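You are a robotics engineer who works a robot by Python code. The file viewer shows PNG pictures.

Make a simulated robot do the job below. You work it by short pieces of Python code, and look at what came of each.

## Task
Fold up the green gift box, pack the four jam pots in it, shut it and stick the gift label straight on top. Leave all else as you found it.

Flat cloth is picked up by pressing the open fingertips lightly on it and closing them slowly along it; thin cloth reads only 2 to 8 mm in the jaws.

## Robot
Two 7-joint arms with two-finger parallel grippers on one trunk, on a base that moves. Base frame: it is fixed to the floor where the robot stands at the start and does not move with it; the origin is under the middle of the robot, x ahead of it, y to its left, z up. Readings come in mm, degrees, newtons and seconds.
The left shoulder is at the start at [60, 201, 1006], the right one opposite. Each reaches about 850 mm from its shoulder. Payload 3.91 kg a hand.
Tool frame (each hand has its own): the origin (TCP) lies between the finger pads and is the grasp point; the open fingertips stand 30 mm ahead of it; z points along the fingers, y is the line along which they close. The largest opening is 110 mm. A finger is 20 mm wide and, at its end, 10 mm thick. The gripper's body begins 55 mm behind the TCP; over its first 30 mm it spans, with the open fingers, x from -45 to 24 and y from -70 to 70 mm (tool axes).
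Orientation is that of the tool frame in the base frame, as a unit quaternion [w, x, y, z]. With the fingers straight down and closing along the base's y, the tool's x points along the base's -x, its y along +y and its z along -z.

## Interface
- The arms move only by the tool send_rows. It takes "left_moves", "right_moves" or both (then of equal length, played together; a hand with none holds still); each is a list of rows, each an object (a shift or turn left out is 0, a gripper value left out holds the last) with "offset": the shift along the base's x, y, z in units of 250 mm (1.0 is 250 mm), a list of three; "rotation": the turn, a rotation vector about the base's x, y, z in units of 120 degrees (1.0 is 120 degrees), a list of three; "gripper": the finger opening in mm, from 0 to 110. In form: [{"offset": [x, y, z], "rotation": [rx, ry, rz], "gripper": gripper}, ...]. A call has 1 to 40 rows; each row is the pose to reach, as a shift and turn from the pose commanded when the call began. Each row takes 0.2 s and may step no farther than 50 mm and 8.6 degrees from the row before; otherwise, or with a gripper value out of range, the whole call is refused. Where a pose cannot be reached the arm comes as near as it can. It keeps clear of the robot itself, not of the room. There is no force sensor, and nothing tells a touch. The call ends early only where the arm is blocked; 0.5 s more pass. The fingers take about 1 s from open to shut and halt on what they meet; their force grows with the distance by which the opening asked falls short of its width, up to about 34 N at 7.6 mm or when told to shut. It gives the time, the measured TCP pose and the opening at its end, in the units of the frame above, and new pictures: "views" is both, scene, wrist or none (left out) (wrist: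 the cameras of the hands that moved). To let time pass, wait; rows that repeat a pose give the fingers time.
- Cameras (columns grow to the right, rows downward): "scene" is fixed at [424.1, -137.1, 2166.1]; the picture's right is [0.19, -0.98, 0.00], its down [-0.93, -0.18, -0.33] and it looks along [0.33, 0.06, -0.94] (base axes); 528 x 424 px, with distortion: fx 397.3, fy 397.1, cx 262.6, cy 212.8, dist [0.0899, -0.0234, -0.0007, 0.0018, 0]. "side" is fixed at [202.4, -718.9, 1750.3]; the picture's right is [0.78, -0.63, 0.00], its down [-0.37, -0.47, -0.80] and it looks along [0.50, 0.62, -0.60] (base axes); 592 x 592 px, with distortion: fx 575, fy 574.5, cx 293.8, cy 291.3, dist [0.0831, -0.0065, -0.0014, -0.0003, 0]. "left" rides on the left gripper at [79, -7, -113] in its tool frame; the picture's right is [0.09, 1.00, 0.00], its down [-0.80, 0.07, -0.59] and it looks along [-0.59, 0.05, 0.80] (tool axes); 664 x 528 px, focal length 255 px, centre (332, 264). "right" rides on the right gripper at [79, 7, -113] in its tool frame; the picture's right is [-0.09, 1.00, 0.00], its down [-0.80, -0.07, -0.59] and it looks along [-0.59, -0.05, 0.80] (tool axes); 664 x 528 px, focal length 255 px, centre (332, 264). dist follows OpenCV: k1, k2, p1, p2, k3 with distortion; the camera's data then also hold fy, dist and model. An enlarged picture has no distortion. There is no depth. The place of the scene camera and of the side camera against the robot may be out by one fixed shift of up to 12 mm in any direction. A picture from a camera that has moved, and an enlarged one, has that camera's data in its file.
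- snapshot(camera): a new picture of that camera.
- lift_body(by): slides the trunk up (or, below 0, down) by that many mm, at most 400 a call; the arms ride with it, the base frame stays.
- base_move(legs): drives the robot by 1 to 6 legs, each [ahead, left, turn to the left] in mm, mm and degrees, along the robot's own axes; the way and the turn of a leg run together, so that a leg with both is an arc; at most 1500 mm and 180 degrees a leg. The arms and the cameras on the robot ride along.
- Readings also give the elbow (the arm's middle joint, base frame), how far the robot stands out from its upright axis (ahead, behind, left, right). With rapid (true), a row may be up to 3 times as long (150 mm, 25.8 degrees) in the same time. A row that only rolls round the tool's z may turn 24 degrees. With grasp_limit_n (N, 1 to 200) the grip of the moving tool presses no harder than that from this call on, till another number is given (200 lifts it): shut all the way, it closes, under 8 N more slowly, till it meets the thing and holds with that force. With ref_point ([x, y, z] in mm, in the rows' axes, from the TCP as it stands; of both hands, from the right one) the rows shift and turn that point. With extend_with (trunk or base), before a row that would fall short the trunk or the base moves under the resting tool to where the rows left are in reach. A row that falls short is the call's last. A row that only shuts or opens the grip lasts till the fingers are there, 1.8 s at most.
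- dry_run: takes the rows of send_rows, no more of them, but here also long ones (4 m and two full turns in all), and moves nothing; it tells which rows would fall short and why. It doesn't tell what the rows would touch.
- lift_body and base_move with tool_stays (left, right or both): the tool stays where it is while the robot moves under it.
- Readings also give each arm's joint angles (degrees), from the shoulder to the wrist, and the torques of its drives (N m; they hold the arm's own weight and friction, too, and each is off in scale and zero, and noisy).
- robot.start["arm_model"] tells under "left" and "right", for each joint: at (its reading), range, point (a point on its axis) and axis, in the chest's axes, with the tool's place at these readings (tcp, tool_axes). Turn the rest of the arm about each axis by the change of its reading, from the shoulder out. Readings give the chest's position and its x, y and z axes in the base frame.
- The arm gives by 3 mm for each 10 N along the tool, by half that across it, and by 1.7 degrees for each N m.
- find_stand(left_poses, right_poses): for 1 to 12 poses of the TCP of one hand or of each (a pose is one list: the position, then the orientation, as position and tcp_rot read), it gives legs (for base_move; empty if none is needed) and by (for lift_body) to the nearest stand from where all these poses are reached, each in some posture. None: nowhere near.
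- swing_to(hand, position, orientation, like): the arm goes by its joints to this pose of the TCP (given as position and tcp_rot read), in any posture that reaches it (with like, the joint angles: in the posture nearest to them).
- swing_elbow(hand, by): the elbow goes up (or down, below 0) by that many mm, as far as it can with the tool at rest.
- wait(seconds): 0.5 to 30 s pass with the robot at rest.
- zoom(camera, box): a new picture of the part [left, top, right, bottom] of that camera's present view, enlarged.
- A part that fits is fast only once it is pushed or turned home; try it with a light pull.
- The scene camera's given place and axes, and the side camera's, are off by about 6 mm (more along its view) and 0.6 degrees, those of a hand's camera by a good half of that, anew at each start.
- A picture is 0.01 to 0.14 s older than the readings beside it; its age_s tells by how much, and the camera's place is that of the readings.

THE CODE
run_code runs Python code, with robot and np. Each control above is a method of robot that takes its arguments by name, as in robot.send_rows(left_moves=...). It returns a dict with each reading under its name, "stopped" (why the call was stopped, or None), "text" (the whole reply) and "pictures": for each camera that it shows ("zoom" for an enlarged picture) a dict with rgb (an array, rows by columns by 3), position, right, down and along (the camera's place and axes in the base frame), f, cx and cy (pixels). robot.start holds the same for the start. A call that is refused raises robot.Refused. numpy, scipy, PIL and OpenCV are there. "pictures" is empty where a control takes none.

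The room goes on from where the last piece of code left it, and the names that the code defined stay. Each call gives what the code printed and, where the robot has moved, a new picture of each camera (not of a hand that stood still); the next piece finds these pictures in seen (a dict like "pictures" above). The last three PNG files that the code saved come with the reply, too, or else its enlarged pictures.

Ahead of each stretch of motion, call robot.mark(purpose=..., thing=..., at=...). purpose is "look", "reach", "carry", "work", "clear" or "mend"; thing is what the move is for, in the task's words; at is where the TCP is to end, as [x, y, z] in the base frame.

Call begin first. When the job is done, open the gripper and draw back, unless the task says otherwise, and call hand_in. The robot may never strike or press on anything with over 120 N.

Request:
begin()

```text
The code runs in /workdir/runs/start0.
time_s: 0.0
left_position: [374.7, 424.6, 1030.8]
left_tcp_rot: [-0.001, 0.0, 1.0, 0.001]
left_opening: 109.9
left_joint angles: [22.1, 5.2, -0.5, 92.8, -19.1, 74.8, -18.8]
left_joint torques: [-4.15, -5.64, 0.87, -6.09, 0.12, -0.09, 0.03]
left_elbow: [84.5, 329.3, 1316.1]
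right_position: [365.5, -254.6, 1107.6]
right_tcp_rot: [0.0, 0.001, 1.0, 0.0]
right_opening: 110.2
right_joint angles: [7.2, -0.4, 17.3, 95.9, -19.7, 88.1, 11.5]
right_joint torques: [-1.73, -6.22, 2.05, -6.3, -0.04, 0.09, 0.04]
right_elbow: [55.6, -317.8, 1324.6]
trunk travel left (down, up): [-450.0, 140.0]
robot x, y, heading: [0.3, 0.9, 0.3]
stands out: [422.0, 287.0, 495.0, 384.0]
chest position: [1.7, 0.1, 1006.2]
chest axes: [[1.0, 0.0, -0.0011], [0.0, 1.0, -0.0003], [0.0011, 0.0003, 1.0]]
at 0 s; pictures: scene, right, left, side
```

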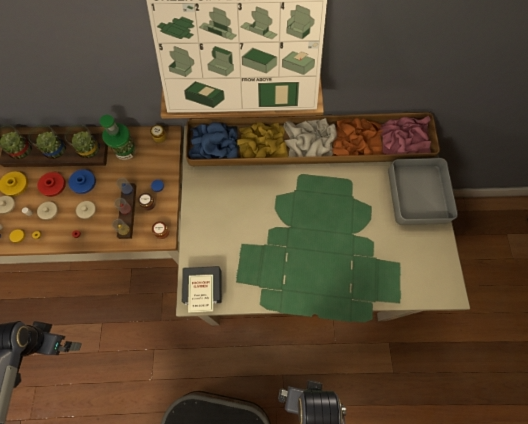

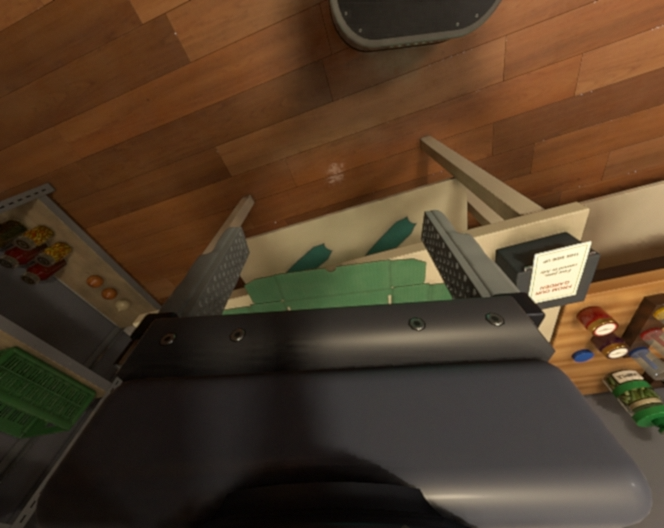

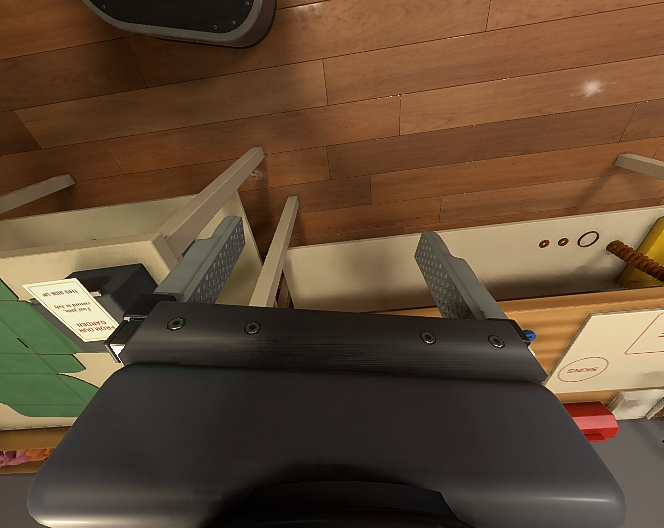

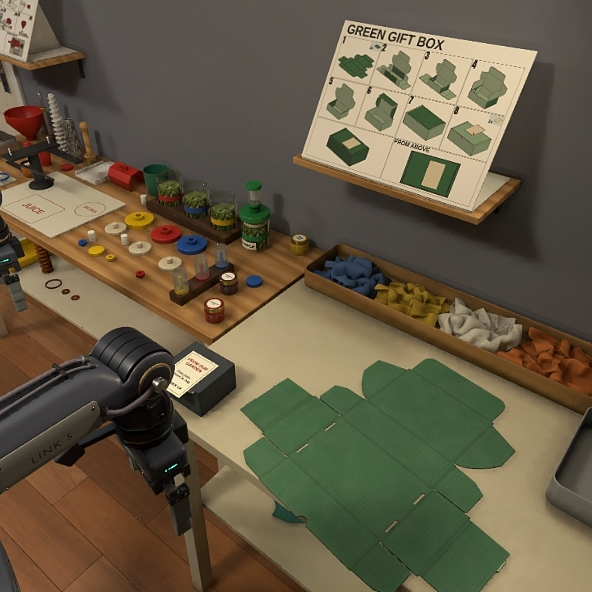

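```python
from PIL import Image
import cv2, json
def sv(p,name):
    Image.fromarray(p['rgb']).save(name)
r=robot.zoom(camera='side',box=[295,10,545,225]); 
print(r['text'][:1500]); print(r['pictures'].keys())
p=r['pictures']['zoom']; print(p['rgb'].shape,{k:v for k,v in p.items() if k!='rgb'})
sv(p,'a.png')
r=robot.zoom(camera='scene',box=[140,0,330,120]); sv(r['pictures']['zoom'],'b.png')
r=robot.zoom(camera='scene',box=[225,160,415,330]); sv(r['pictures']['zoom'],'c.png')
print({k:(v if k!='pictures' else None) for k,v in robot.start.items() if k not in('text',)})
```

```text
2.41 times; it has an f, cx and cy of its own
dict_keys(['zoom'])
(592, 592, 3) {'position': array([ 202.4, -718.9, 1750.3]), 'right': array([ 0.78  , -0.6258,  0.    ]), 'down': array([-0.3745, -0.4668, -0.8012]), 'along': array([ 0.5013,  0.6249, -0.5984]), 'f': 1383.7, 'cx': -3.0, 'cy': 706.2, 'age_s': 0.105}
{'stopped': None, 'time_s': 0.0, 'left_position': [374.7, 424.6, 1030.8], 'left_tcp_rot': [-0.001, 0.0, 1.0, 0.001], 'left_opening': 109.9, 'left_joint angles': [22.1, 5.2, -0.5, 92.8, -19.1, 74.8, -18.8], 'left_joint torques': [-4.15, -5.64, 0.87, -6.09, 0.12, -0.09, 0.03], 'left_elbow': [84.5, 329.3, 1316.1], 'right_position': [365.5, -254.6, 1107.6], 'right_tcp_rot': [0.0, 0.001, 1.0, 0.0], 'right_opening': 110.2, 'right_joint angles': [7.2, -0.4, 17.3, 95.9, -19.7, 88.1, 11.5], 'right_joint torques': [-1.73, -6.22, 2.05, -6.3, -0.04, 0.09, 0.04], 'right_elbow': [55.6, -317.8, 1324.6], 'trunk travel left (down, up)': [-450.0, 140.0], 'robot x, y, heading': [0.3, 0.9, 0.3], 'stands out': [422.0, 287.0, 495.0, 384.0], 'chest position': [1.7, 0.1, 1006.2], 'chest axes': [[1.0, 0.0, -0.0011], [0.0, 1.0, -0.0003], [0.0011, 0.0003, 1.0]], 'pictures': None, 'arm_model': {'left': {'at': [22.11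, 5.19, -0.54, 92.81, -19.09, 74.85, -18.77], 'range': [[-129.0, 129.0], [-84.0, 118.0], [-147.0, 147.0], [2.0, 152.0], [-164.0, 164.0], [-115.0, 115.0], [-172.0, 172.0]], 'point': [[59.0, 146.0, -150.9], [58.9, 201.1, 0.3], [67.3, 239.0, 94.0], [86.8, 327.3, 312.7], [178.1, 358.3, 286.7], [372.0, 424.2, 231.5], [372.1, 424.2, 161.5]], 'axis': [[-0.0011, 0.3426, 0.9395], [-0.3761, 0.8704, -0.3179], [-0.0827, -0.3732, -0.9241], [-0.3847, 0.8673, -0.3158], [-0.9142, -0.3107, 0.2603], [-0.3218, 0.9468, -0.0001], [-0.0011, -0.0003, 1.0]], 'slides': [False, False, False, False, False, False, False], 'tcp': [372.3, 424.2, 26.5], 'tool_axes': [[-1.0, 0.0, -0.0011], [0.0, 1.0, 0.0003], [0.0011, 0.0003, -1.0]]}, 'right': {'at': [7.23, -0.38, 17.33, 95.93, -19.68, 88.11, 11.47], 'range': [[-129.0, 129.0], [-84.0, 118.0], [-147.0, 147.0], [2.0, 152.0], [-164.0, 164.0], [-115.0, 115.0], [-172.0, 172.0]], 'point': [[59.0, -146.5, -150.9], [58.9, -201.7, 0.2], [58.1, -236.4, 95.5], [56.3, -317.4, 317.8], [154.1, -297.8, 314.8], [362.0, -256.0, 308.4], [362.2, -256.0, 238.4]], 'axis': [[0.0011, 0.3432, -0.9393], [0.1255, 0.9318, 0.3406], [-0.0076, -0.3424, 0.9395], [-0.1756, 0.9254, 0.3358], [0.98, 0.197, -0.0303], [-0.1971, 0.9804, -0.0008], [0.0029, -0.0003, -1.0]], 'slides': [False, False, False, False, False, False, False], 'tcp': [362.6, -256.0, 103.4], 'tool_axes': [[-1.0, 0.0018, -0.0029], [0.0018, 1.0, -0.0003], [0.0029, -0.0003, -1.0]]}}}
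at 0 s; pictures: a.png, b.png, c.png
```

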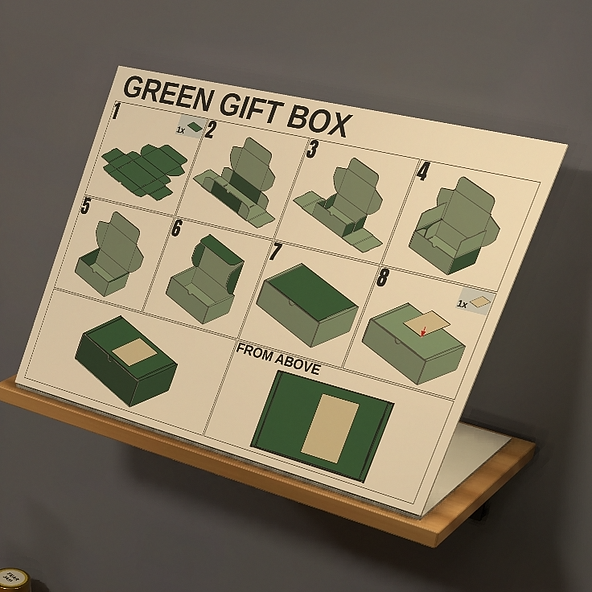

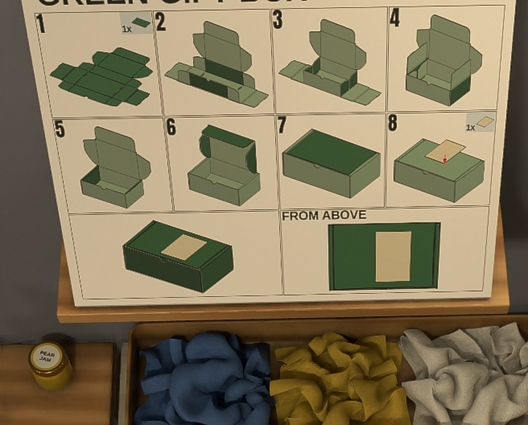

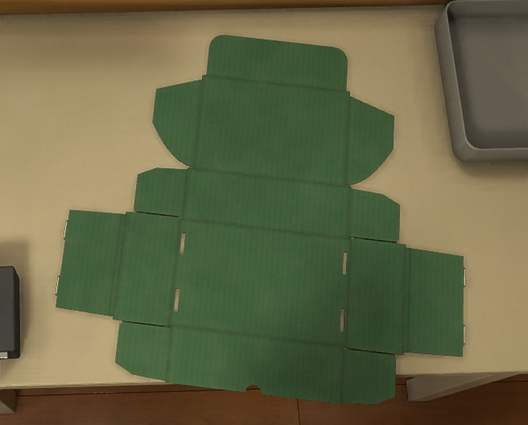

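```python
def Z(cam,box):
    return robot.zoom(camera=cam,box=box)['pictures']['zoom']
ims=[Z('side',b)['rgb'] for b in ([330,35,420,125],[400,45,490,135],[315,75,405,165],[420,100,510,190])]
Image.fromarray(np.vstack([np.hstack(ims[:2]),np.hstack(ims[2:])])).save('a.png')
ims=[Z('scene',b)['rgb'] for b in ([150,0,240,72],[235,0,325,72],[150,45,240,117],[235,45,325,117])]
Image.fromarray(np.vstack([np.hstack(ims[:2]),np.hstack(ims[2:])])).save('b.png')
ims=[Z('scene',b)['rgb'] for b in ([90,110,200,198],[90,170,200,258],[160,250,250,322],[380,150,480,230])]
Image.fromarray(np.vstack([np.hstack(ims[:2]),np.hstack(ims[2:])])).save('c.png')
```

```text
at 0 s; pictures: a.png, b.png, c.png
```

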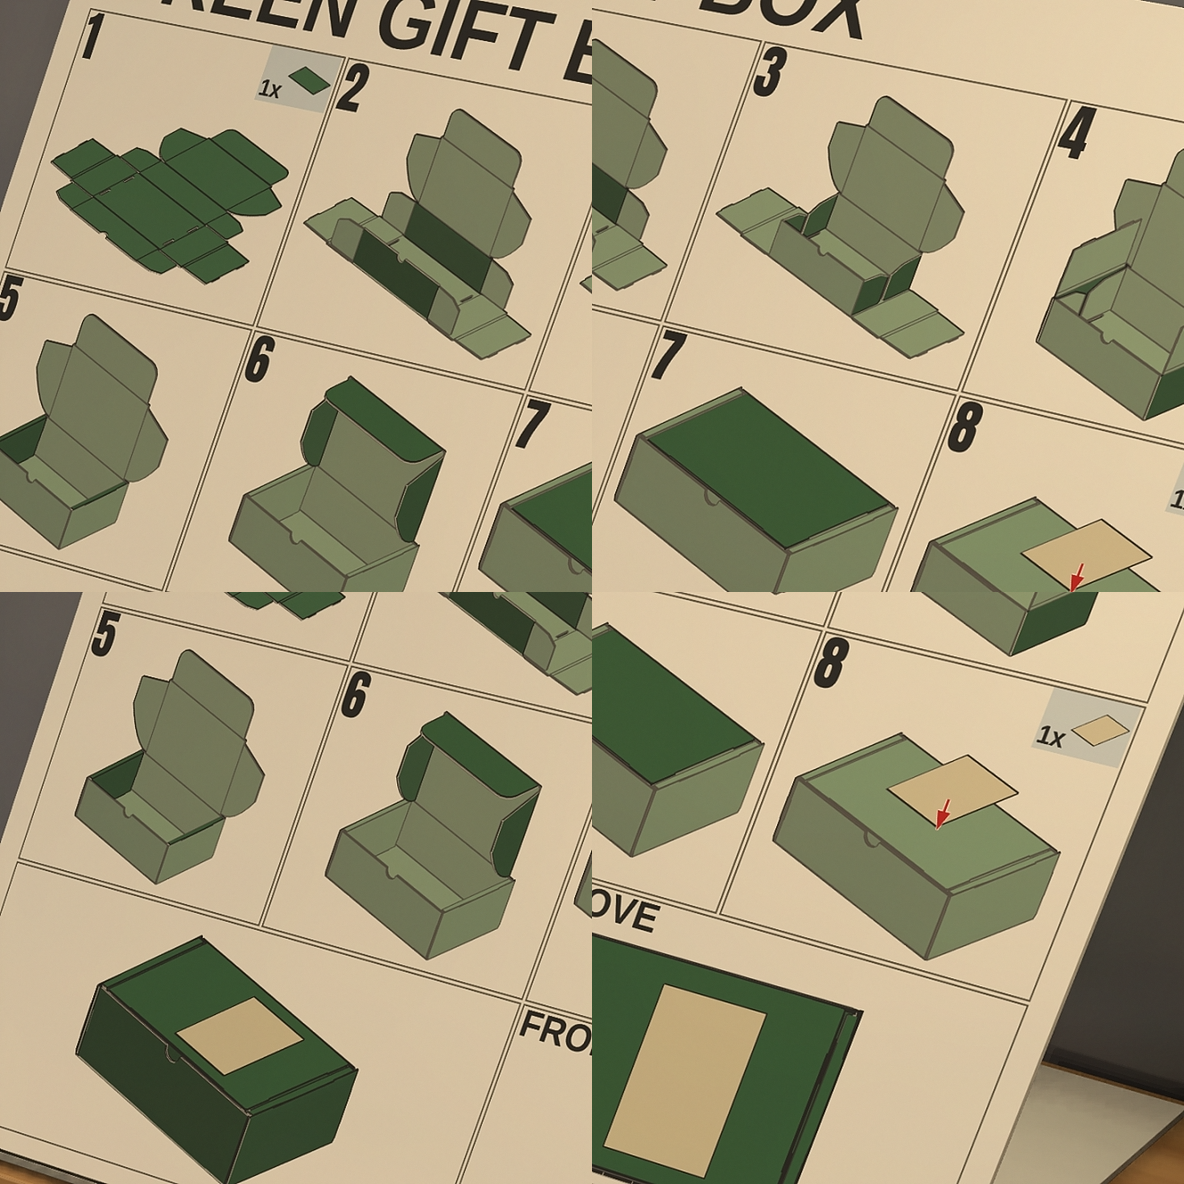

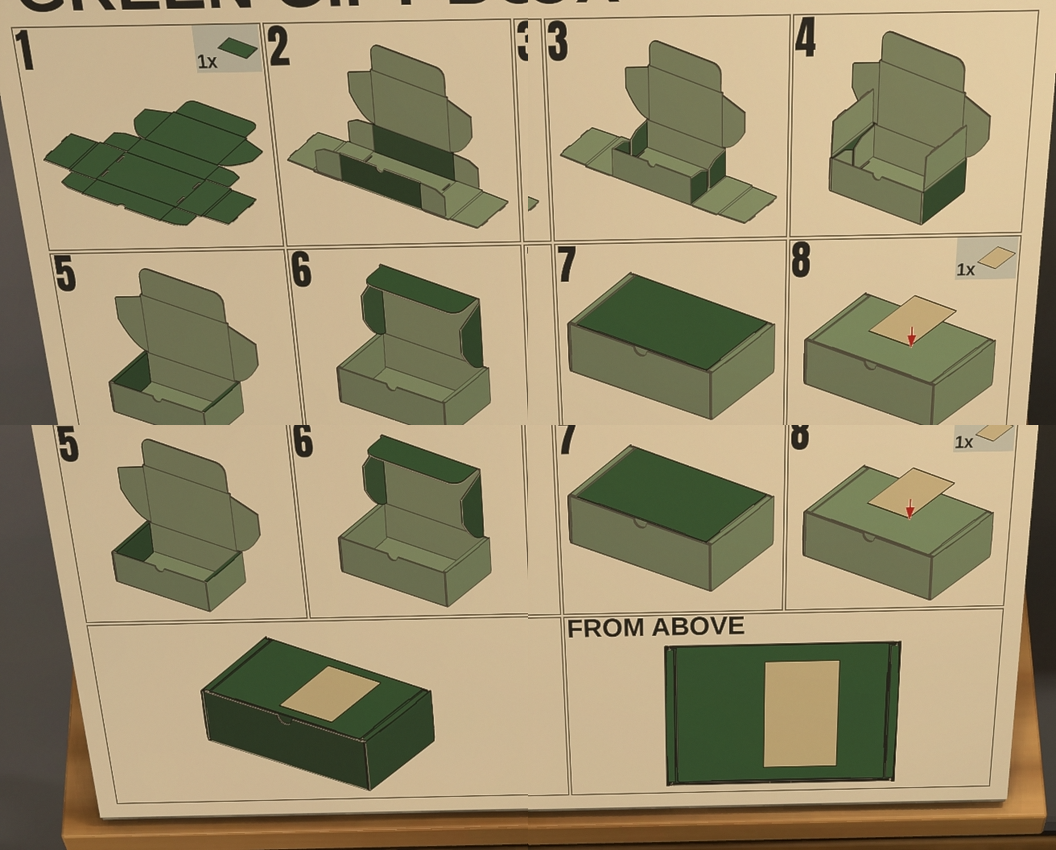

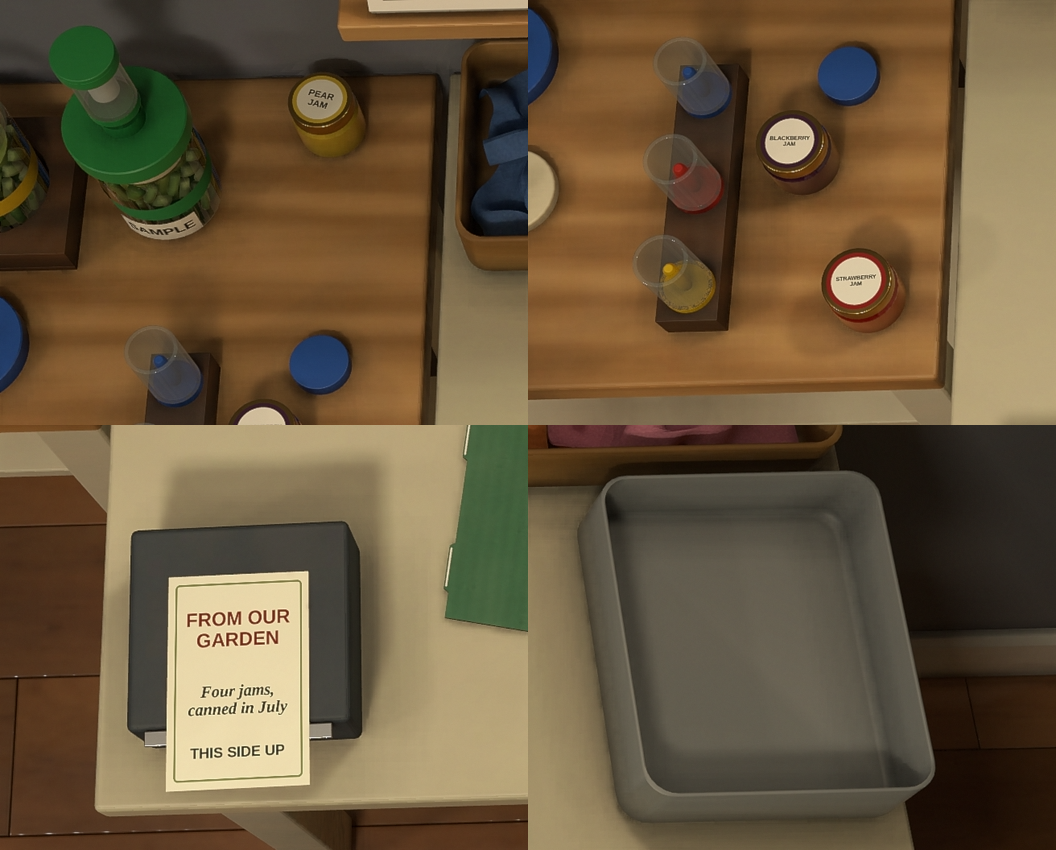

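```python
def grid(ims,n,name):
    h=max(i.shape[0] for i in ims); w=max(i.shape[1] for i in ims)
    out=np.zeros((h*((len(ims)+n-1)//n),w*n,3),np.uint8)
    for k,i in enumerate(ims):
        out[(k//n)*h:(k//n)*h+i.shape[0],(k%n)*w:(k%n)*w+i.shape[1]]=i
    Image.fromarray(out).save(name)
grid([Z('side',b)['rgb'] for b in ([0,90,160,250],[120,150,320,350],[0,220,180,400],[150,400,342,592])],2,'a.png')
grid([Z('right',b)['rgb'] for b in ([0,170,180,313],[0,300,180,443],[520,260,664,440],[220,150,500,330])],2,'b.png')
grid([Z('left',b)['rgb'] for b in ([500,140,664,320],[500,290,664,460],[0,170,200,330],[250,170,450,330])],2,'c.png')
```

```text
at 0 s; pictures: a.png, b.png, c.png
```

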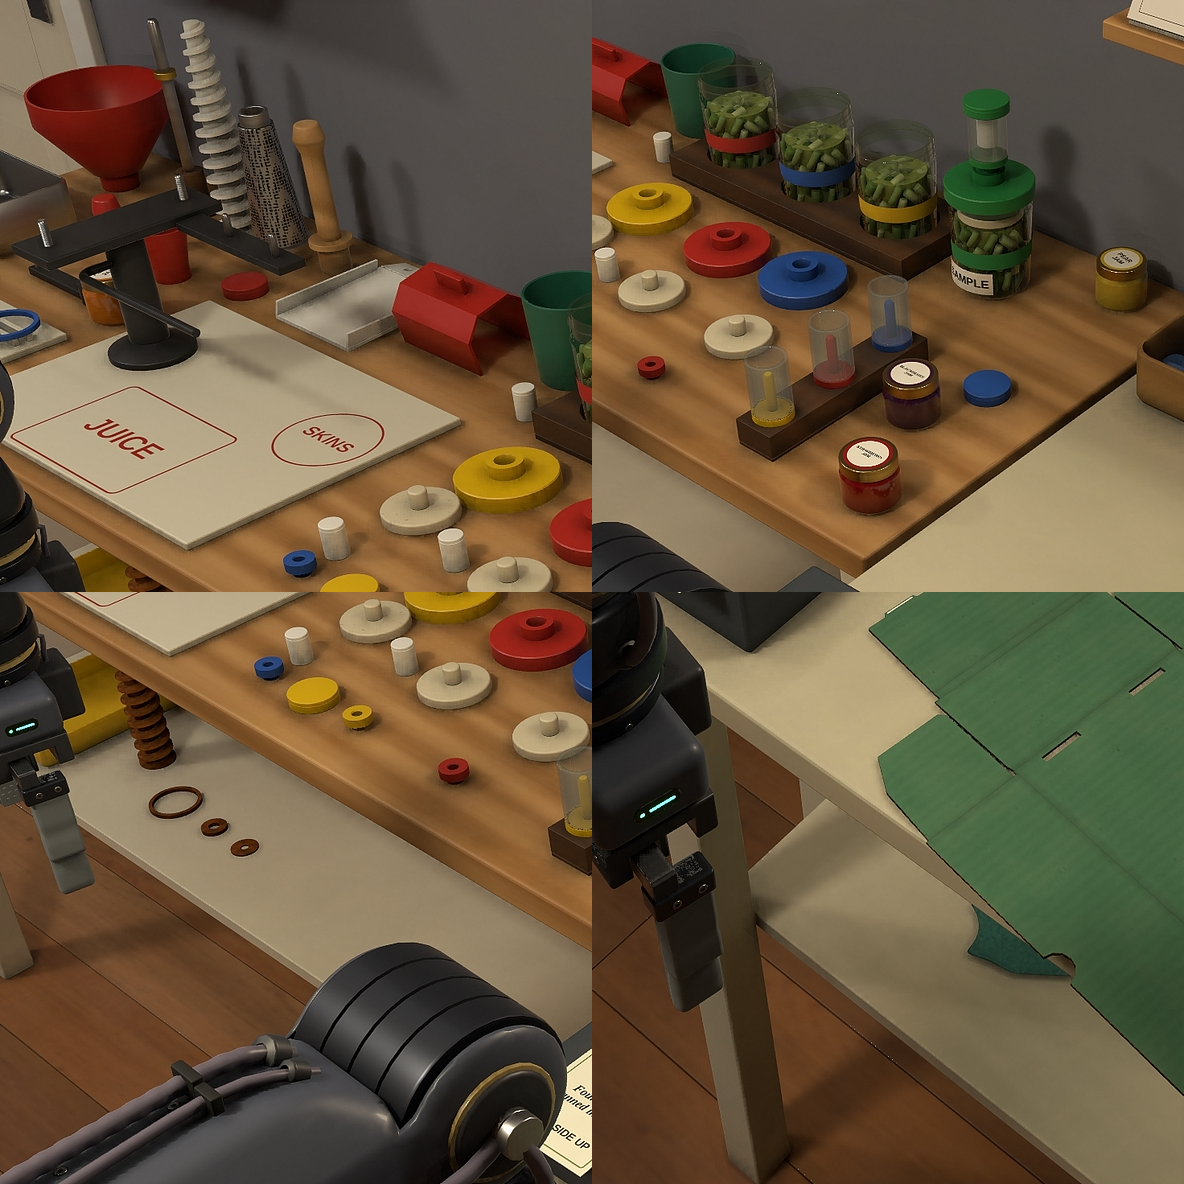

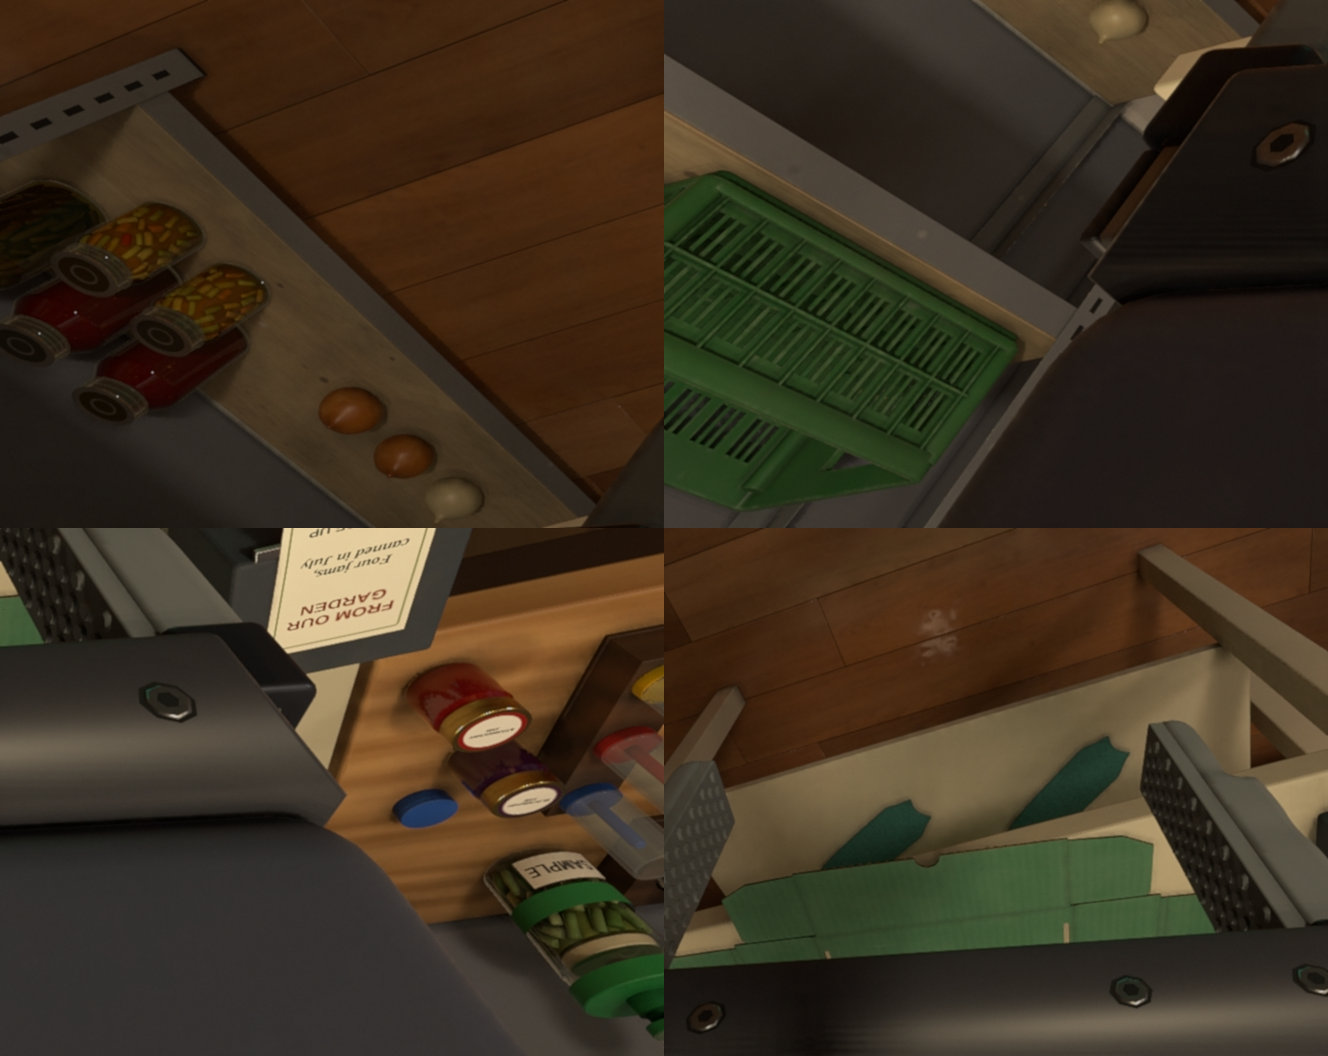

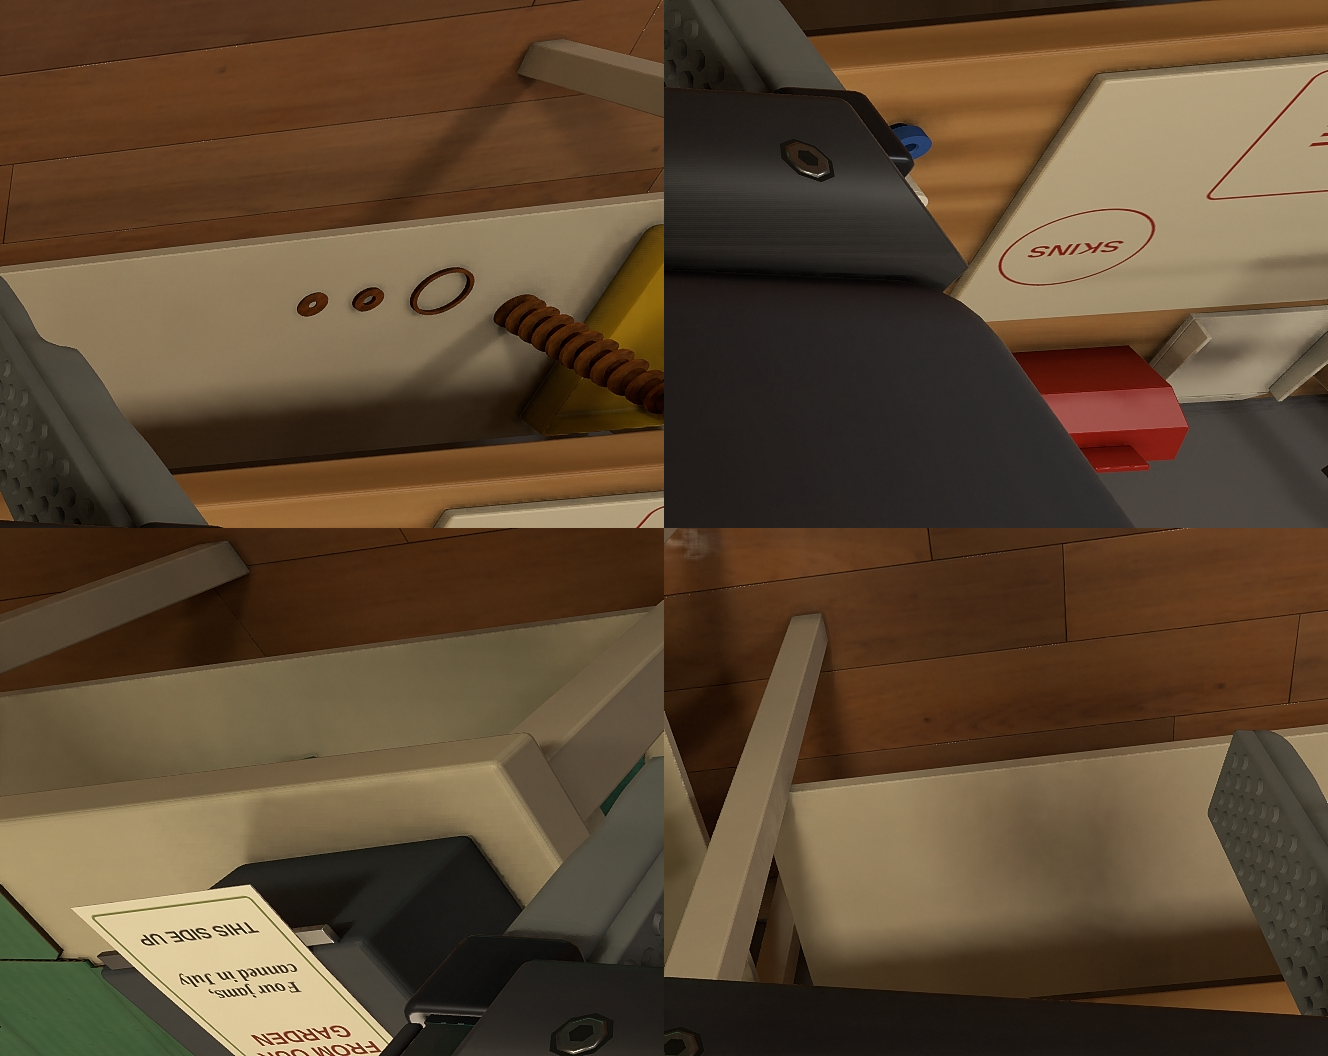

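```python
grid([Z('side',b)['rgb'] for b in ([0,130,80,210],[10,150,50,190])],2,'a.png')
zs={}
boxes=[[230,225,320,297],[320,245,410,317],[255,165,345,237],[310,170,400,242],[240,265,330,337],[320,270,410,342]]
for i,b in enumerate(boxes): zs[i]=Z('scene',b)
grid([zs[i]['rgb'] for i in range(6)],2,'b.png')
boxes=[[235,365,365,495],[340,350,520,530],[365,462,520,592],[235,430,400,592]]
zd={}
for i,b in enumerate(boxes): zd[i]=Z('side',b)
grid([zd[i]['rgb'] for i in range(4)],2,'c.png')
print(robot.start['pictures']['scene'].keys())
for c in ('scene','side','left','right'): print({k:v for k,v in robot.start['pictures'][c].items() if k!='rgb'})
```

```text
dict_keys(['position', 'right', 'down', 'along', 'f', 'cx', 'cy', 'fy', 'dist', 'model', 'age_s', 'rgb'])
{'position': array([ 424.1, -137.1, 2166.1]), 'right': array([ 0.1878, -0.9822,  0.    ]), 'down': array([-0.9255, -0.177 , -0.3348]), 'along': array([ 0.3288,  0.0629, -0.9423]), 'f': 397.3, 'cx': 262.6, 'cy': 212.8, 'fy': 397.1, 'dist': array([ 0.0899, -0.0234, -0.0007,  0.0018,  0.    ]), 'model': 'radial', 'age_s': 0.118}
{'position': array([ 202.4, -718.9, 1750.3]), 'right': array([ 0.78  , -0.6258,  0.    ]), 'down': array([-0.3745, -0.4668, -0.8012]), 'along': array([ 0.5013,  0.6249, -0.5984]), 'f': 575.0, 'cx': 293.8, 'cy': 291.3, 'fy': 574.5, 'dist': array([ 0.0831, -0.0065, -0.0014, -0.0003,  0.    ]), 'model': 'radial', 'age_s': 0.105}
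{'position': array([ 296.2,  417.7, 1145.2]), 'right': array([-0.0879,  0.9961,  0.0011]), 'down': array([0.8026, 0.0702, 0.5924]), 'along': array([ 0.59  ,  0.0529, -0.8056]), 'f': 255.0, 'cx': 332.0, 'cy': 264.0, 'age_s': 0.028}
{'position': array([ 286.8, -247.9, 1222. ]), 'right': array([ 0.0913,  0.9959, -0.    ]), 'down': array([ 0.8005, -0.0734,  0.5947]), 'along': array([ 0.5923, -0.0544, -0.8039]), 'f': 255.0, 'cx': 332.0, 'cy': 264.0, 'age_s': 0.023}
at 0 s; pictures: a.png, b.png, c.png
```

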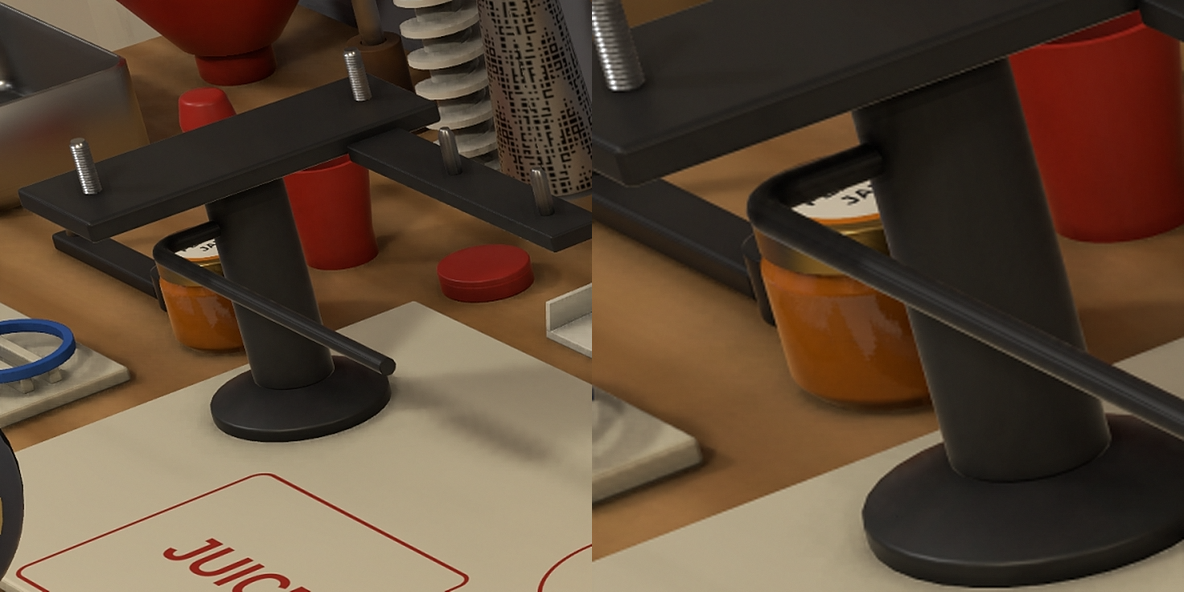

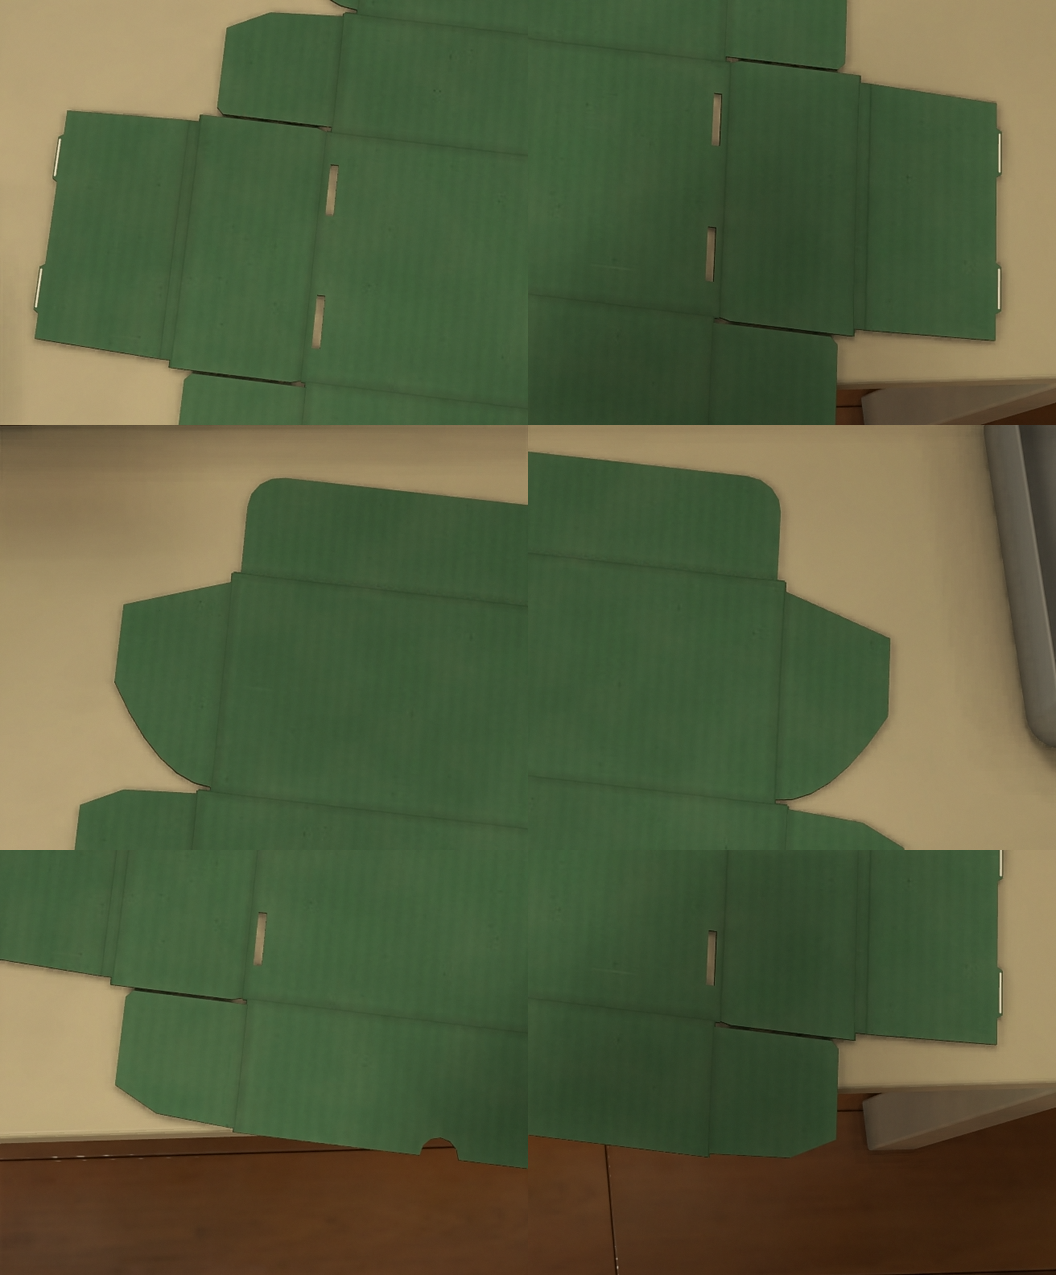

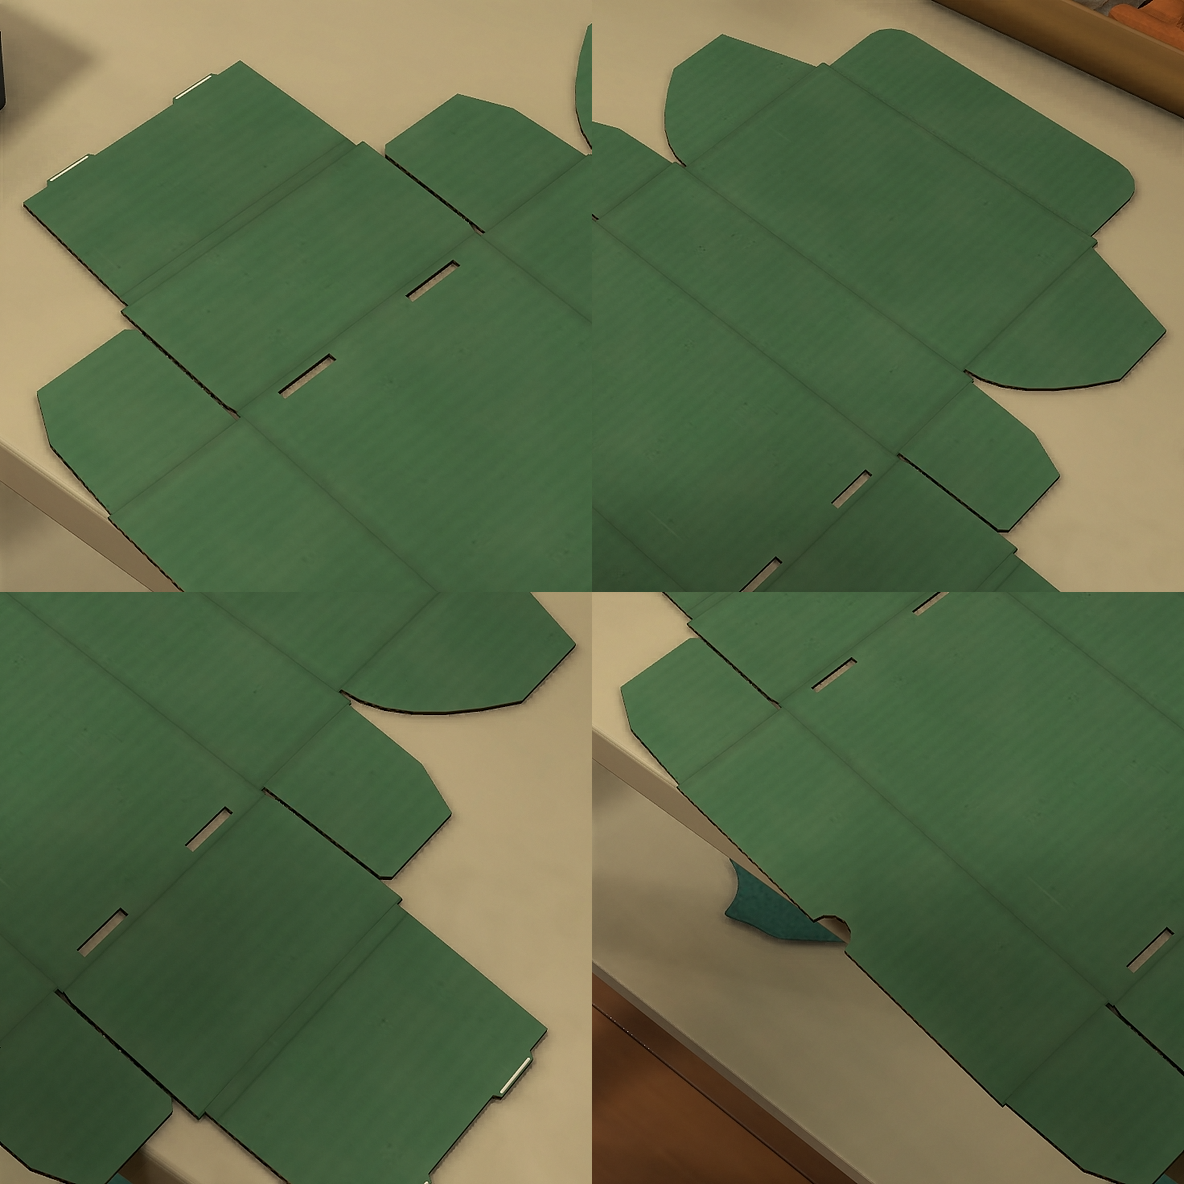

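```python
np.set_printoptions(precision=1,suppress=True,linewidth=160)
def ray(p,u,v):
    if 'dist' in p and p.get('dist') is not None:
        K=np.array([[p['f'],0,p['cx']],[0,p.get('fy',p['f']),p['cy']],[0,0,1.]])
        x,y=cv2.undistortPoints(np.array([[[u,v]]],float),K,np.array(p['dist'],float))[0,0]
    else:
        x=(u-p['cx'])/p['f']; y=(v-p['cy'])/p['f']
    d=np.array(p['along'])+x*np.array(p['right'])+y*np.array(p['down'])
    return np.array(p['position'],float),d/np.linalg.norm(d)
def onz(p,u,v,z):
    o,d=ray(p,u,v); return o+d*(z-o[2])/d[2]
def tri(*obs):
    A=np.zeros((3,3));b=np.zeros(3);rs=[]
    for p,u,v in obs:
        o,d=ray(p,u,v);M=np.eye(3)-np.outer(d,d);A+=M;b+=M@o;rs.append((o,M))
    X=np.linalg.solve(A,b)
    return X,max(np.linalg.norm(M@(X-o)) for o,M in rs)
def proj(p,X):
    X=np.atleast_2d(np.array(X,float))-np.array(p['position'])
    c=np.stack([X@np.array(p['right']),X@np.array(p['down']),X@np.array(p['along'])],1)
    x=c[:,0]/c[:,2];y=c[:,1]/c[:,2]
    if 'dist' in p and p.get('dist') is not None:
        k1,k2,p1,p2,k3=p['dist'];r2=x*x+y*y;f=1+k1*r2+k2*r2**2+k3*r2**3
        x,y=x*f+2*p1*x*y+p2*(r2+2*x*x),y*f+p1*(r2+2*y*y)+2*p2*x*y
    return np.stack([p['f']*x+p['cx'],p.get('fy',p['f'])*y+p['cy']],1)
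pts={
'Lin_back':((zs[0],67,110),(zd[0],240,61)),
'Lin_front':((zs[0],35,338),(zd[0],24,204)),
'Lout_back':((zs[0],200,114),(zd[0],363,142)),
'Lout_front':((zs[0],169,367),(zd[0],122,311)),
'baseBL':((zs[0],331,131),(zd[0],484,232)),
'baseFL':((zs[0],304,385),(zd[0],239,416)),
'Rin_back':((zs[1],996-528,102),(zd[2],547,1029-592)),
'Rout_back':((zs[1],861-528,75),(zd[2],402,900-592)),
'Rout_front':((zs[1],854-528,336),(zd[2],199,1117-592)),
'baseBR':((zs[1],726-528,60),(zd[2],262,789-592)),
'baseFR':((zs[1],716-528,319),(zd[2],56,991-592)),
'lidL_flapcorner':((zs[2],124,604-425),(zd[1],722-592,34)),
'lidR_flapcorner':((zs[3],890-528,638-425),(zd[1],1166-592,331)),
'lidFarL':((zs[2],232,572-425),(zd[1],823-592,63)),
'lidFarR':((zs[3],786-528,581-425),(zd[1],1097-592,242)),
'frontwall_L':((zs[4],233,1131-850),(zd[0],108,517)),
'frontwall_R':((zs[5],709-528,1156-850),(zd[3],1003-592,1105-592)),
}
T={}
for k,o in pts.items():
    X,e=tri(*o);T[k]=X;print(k,X,round(e,1))
```

```text
Lin_back [766.2   4.1 824.2] 1.0
Lin_front [630.7  -5.8 824.5] 0.6
Lout_back [778.9 -73.9 823.4] 0.8
Lout_front [629.  -84.6 824.7] 0.5
baseBL [ 783.4 -152.4  826.4] 0.1
baseFL [ 633.5 -162.2  826.4] 0.1
Rin_back [ 803.6 -537.7  824.4] 0.6
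Rout_back [ 804.9 -459.6  824.1] 0.7
Rout_front [ 655.1 -469.6  826.3] 0.2
baseBR [ 798.9 -381.5  825.5] 0.4
baseFR [ 649.5 -392.6  825.8] 0.8
lidL_flapcorner [966.5 -82.5 824.5] 1.2
lidR_flapcorner [ 990.  -425.1  823.6] 0.9
lidFarL [1001.3 -144.7  822.6] 0.9
lidFarR [1015.3 -358.5  823.4] 1.1
frontwall_L [ 561.5 -167.4  825.2] 0.6
frontwall_R [ 577.5 -396.9  825.6] 0.3
at 0 s; pictures: none, as the robot has not moved
```

```python
c0=np.mean([T[k] for k in('baseBL','baseFL','baseBR','baseFR')],0)
a=np.arctan2(*(T['lidFarL']+T['lidFarR']-T['frontwall_L']-T['frontwall_R'])[[1,0]])
a2=np.arctan2(*((T['Lout_back']+T['Lout_front']-T['Rout_back']-T['Rout_front'])[[1,0]]))-np.pi/2
print(c0,np.degrees(a),np.degrees(a2))
def rectify(pl,c,ang,z,ur,vr,s=2.0,gridmm=50):
    U=np.array([np.cos(ang),np.sin(ang),0]);V=np.array([-np.sin(ang),np.cos(ang),0])
    us=np.arange(ur[1],ur[0],-1/s);vs=np.arange(vr[1],vr[0],-1/s)
    UU,VV=np.meshgrid(us,vs,indexing='ij')
    X=np.array([c[0],c[1],z])+UU[...,None]*U+VV[...,None]*V
    out=np.zeros(UU.shape+(3,),np.uint8)
    for p in pl:
        uv=proj(p,X.reshape(-1,3)).reshape(UU.shape+(2,)).astype(np.float32)
        im=cv2.remap(p['rgb'],uv[...,0],uv[...,1],cv2.INTER_LINEAR)
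        h,w=p['rgb'].shape[:2]
        m=(uv[...,0]>1)&(uv[...,0]<w-2)&(uv[...,1]>1)&(uv[...,1]<h-2)
        out[m]=im[m]
    if gridmm:
        ov=out.copy()
        for u in np.arange(np.ceil(ur[0]/gridmm)*gridmm,ur[1],gridmm):
            y=int(round((ur[1]-u)*s));cv2.line(ov,(0,y),(out.shape[1],y),(255,255,255),1);cv2.putText(out,str(int(u)),(2,y-2),0,0.4,(255,255,0),1);cv2.putText(ov,str(int(u)),(2,y-2),0,0.4,(255,255,0),1)
        for v in np.arange(np.ceil(vr[0]/gridmm)*gridmm,vr[1],gridmm):
            x=int(round((vr[1]-v)*s));cv2.line(ov,(x,0),(x,out.shape[0]),(255,255,255),1);cv2.putText(out,str(int(v)),(x+2,12),0,0.4,(255,255,0),1);cv2.putText(ov,str(int(v)),(x+2,12),0,0.4,(255,255,0),1)
        out=cv2.addWeighted(out,0.75,ov,0.25,0)
    return out
ang0=(a+a2)/2
wide=Z('scene',[150,100,480,365])
im=rectify([wide]+[zs[i] for i in range(6)],c0,ang0,825,(-200,400),(-320,320),2.2)
Image.fromarray(im).save('a.png')
im=rectify([robot.start['pictures']['scene'],wide],[0,0,0],0,823,(450,1350),(-900,500),1.0,100)
Image.fromarray(im).save('b.png')
U0=np.array([np.cos(ang0),np.sin(ang0),0]);V0=np.array([-np.sin(ang0),np.cos(ang0),0])
for k,X in T.items(): print(k,round((X-c0)@U0,1),round((X-c0)@V0,1))
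```

```text
[ 716.3 -272.2  826. ] 3.985999129049568 3.859338083364137
Lin_back 68.7 272.2
Lin_front -67.2 271.5
Lout_back 76.0 193.5
Lout_front -74.2 193.1
baseBL 75.1 114.9
baseFL -75.1 115.4
Rin_back 68.9 -270.9
Rout_back 75.5 -193.0
Rout_front -74.6 -192.8
baseBR 74.9 -114.8
baseFR -74.9 -115.5
lidL_flapcorner 262.6 172.1
lidR_flapcorner 262.6 -171.3
lidFarL 293.0 107.7
lidFarR 292.4 -106.6
frontwall_L -147.3 115.1
frontwall_R -147.0 -115.0
at 0 s; pictures: a.png, b.png
```

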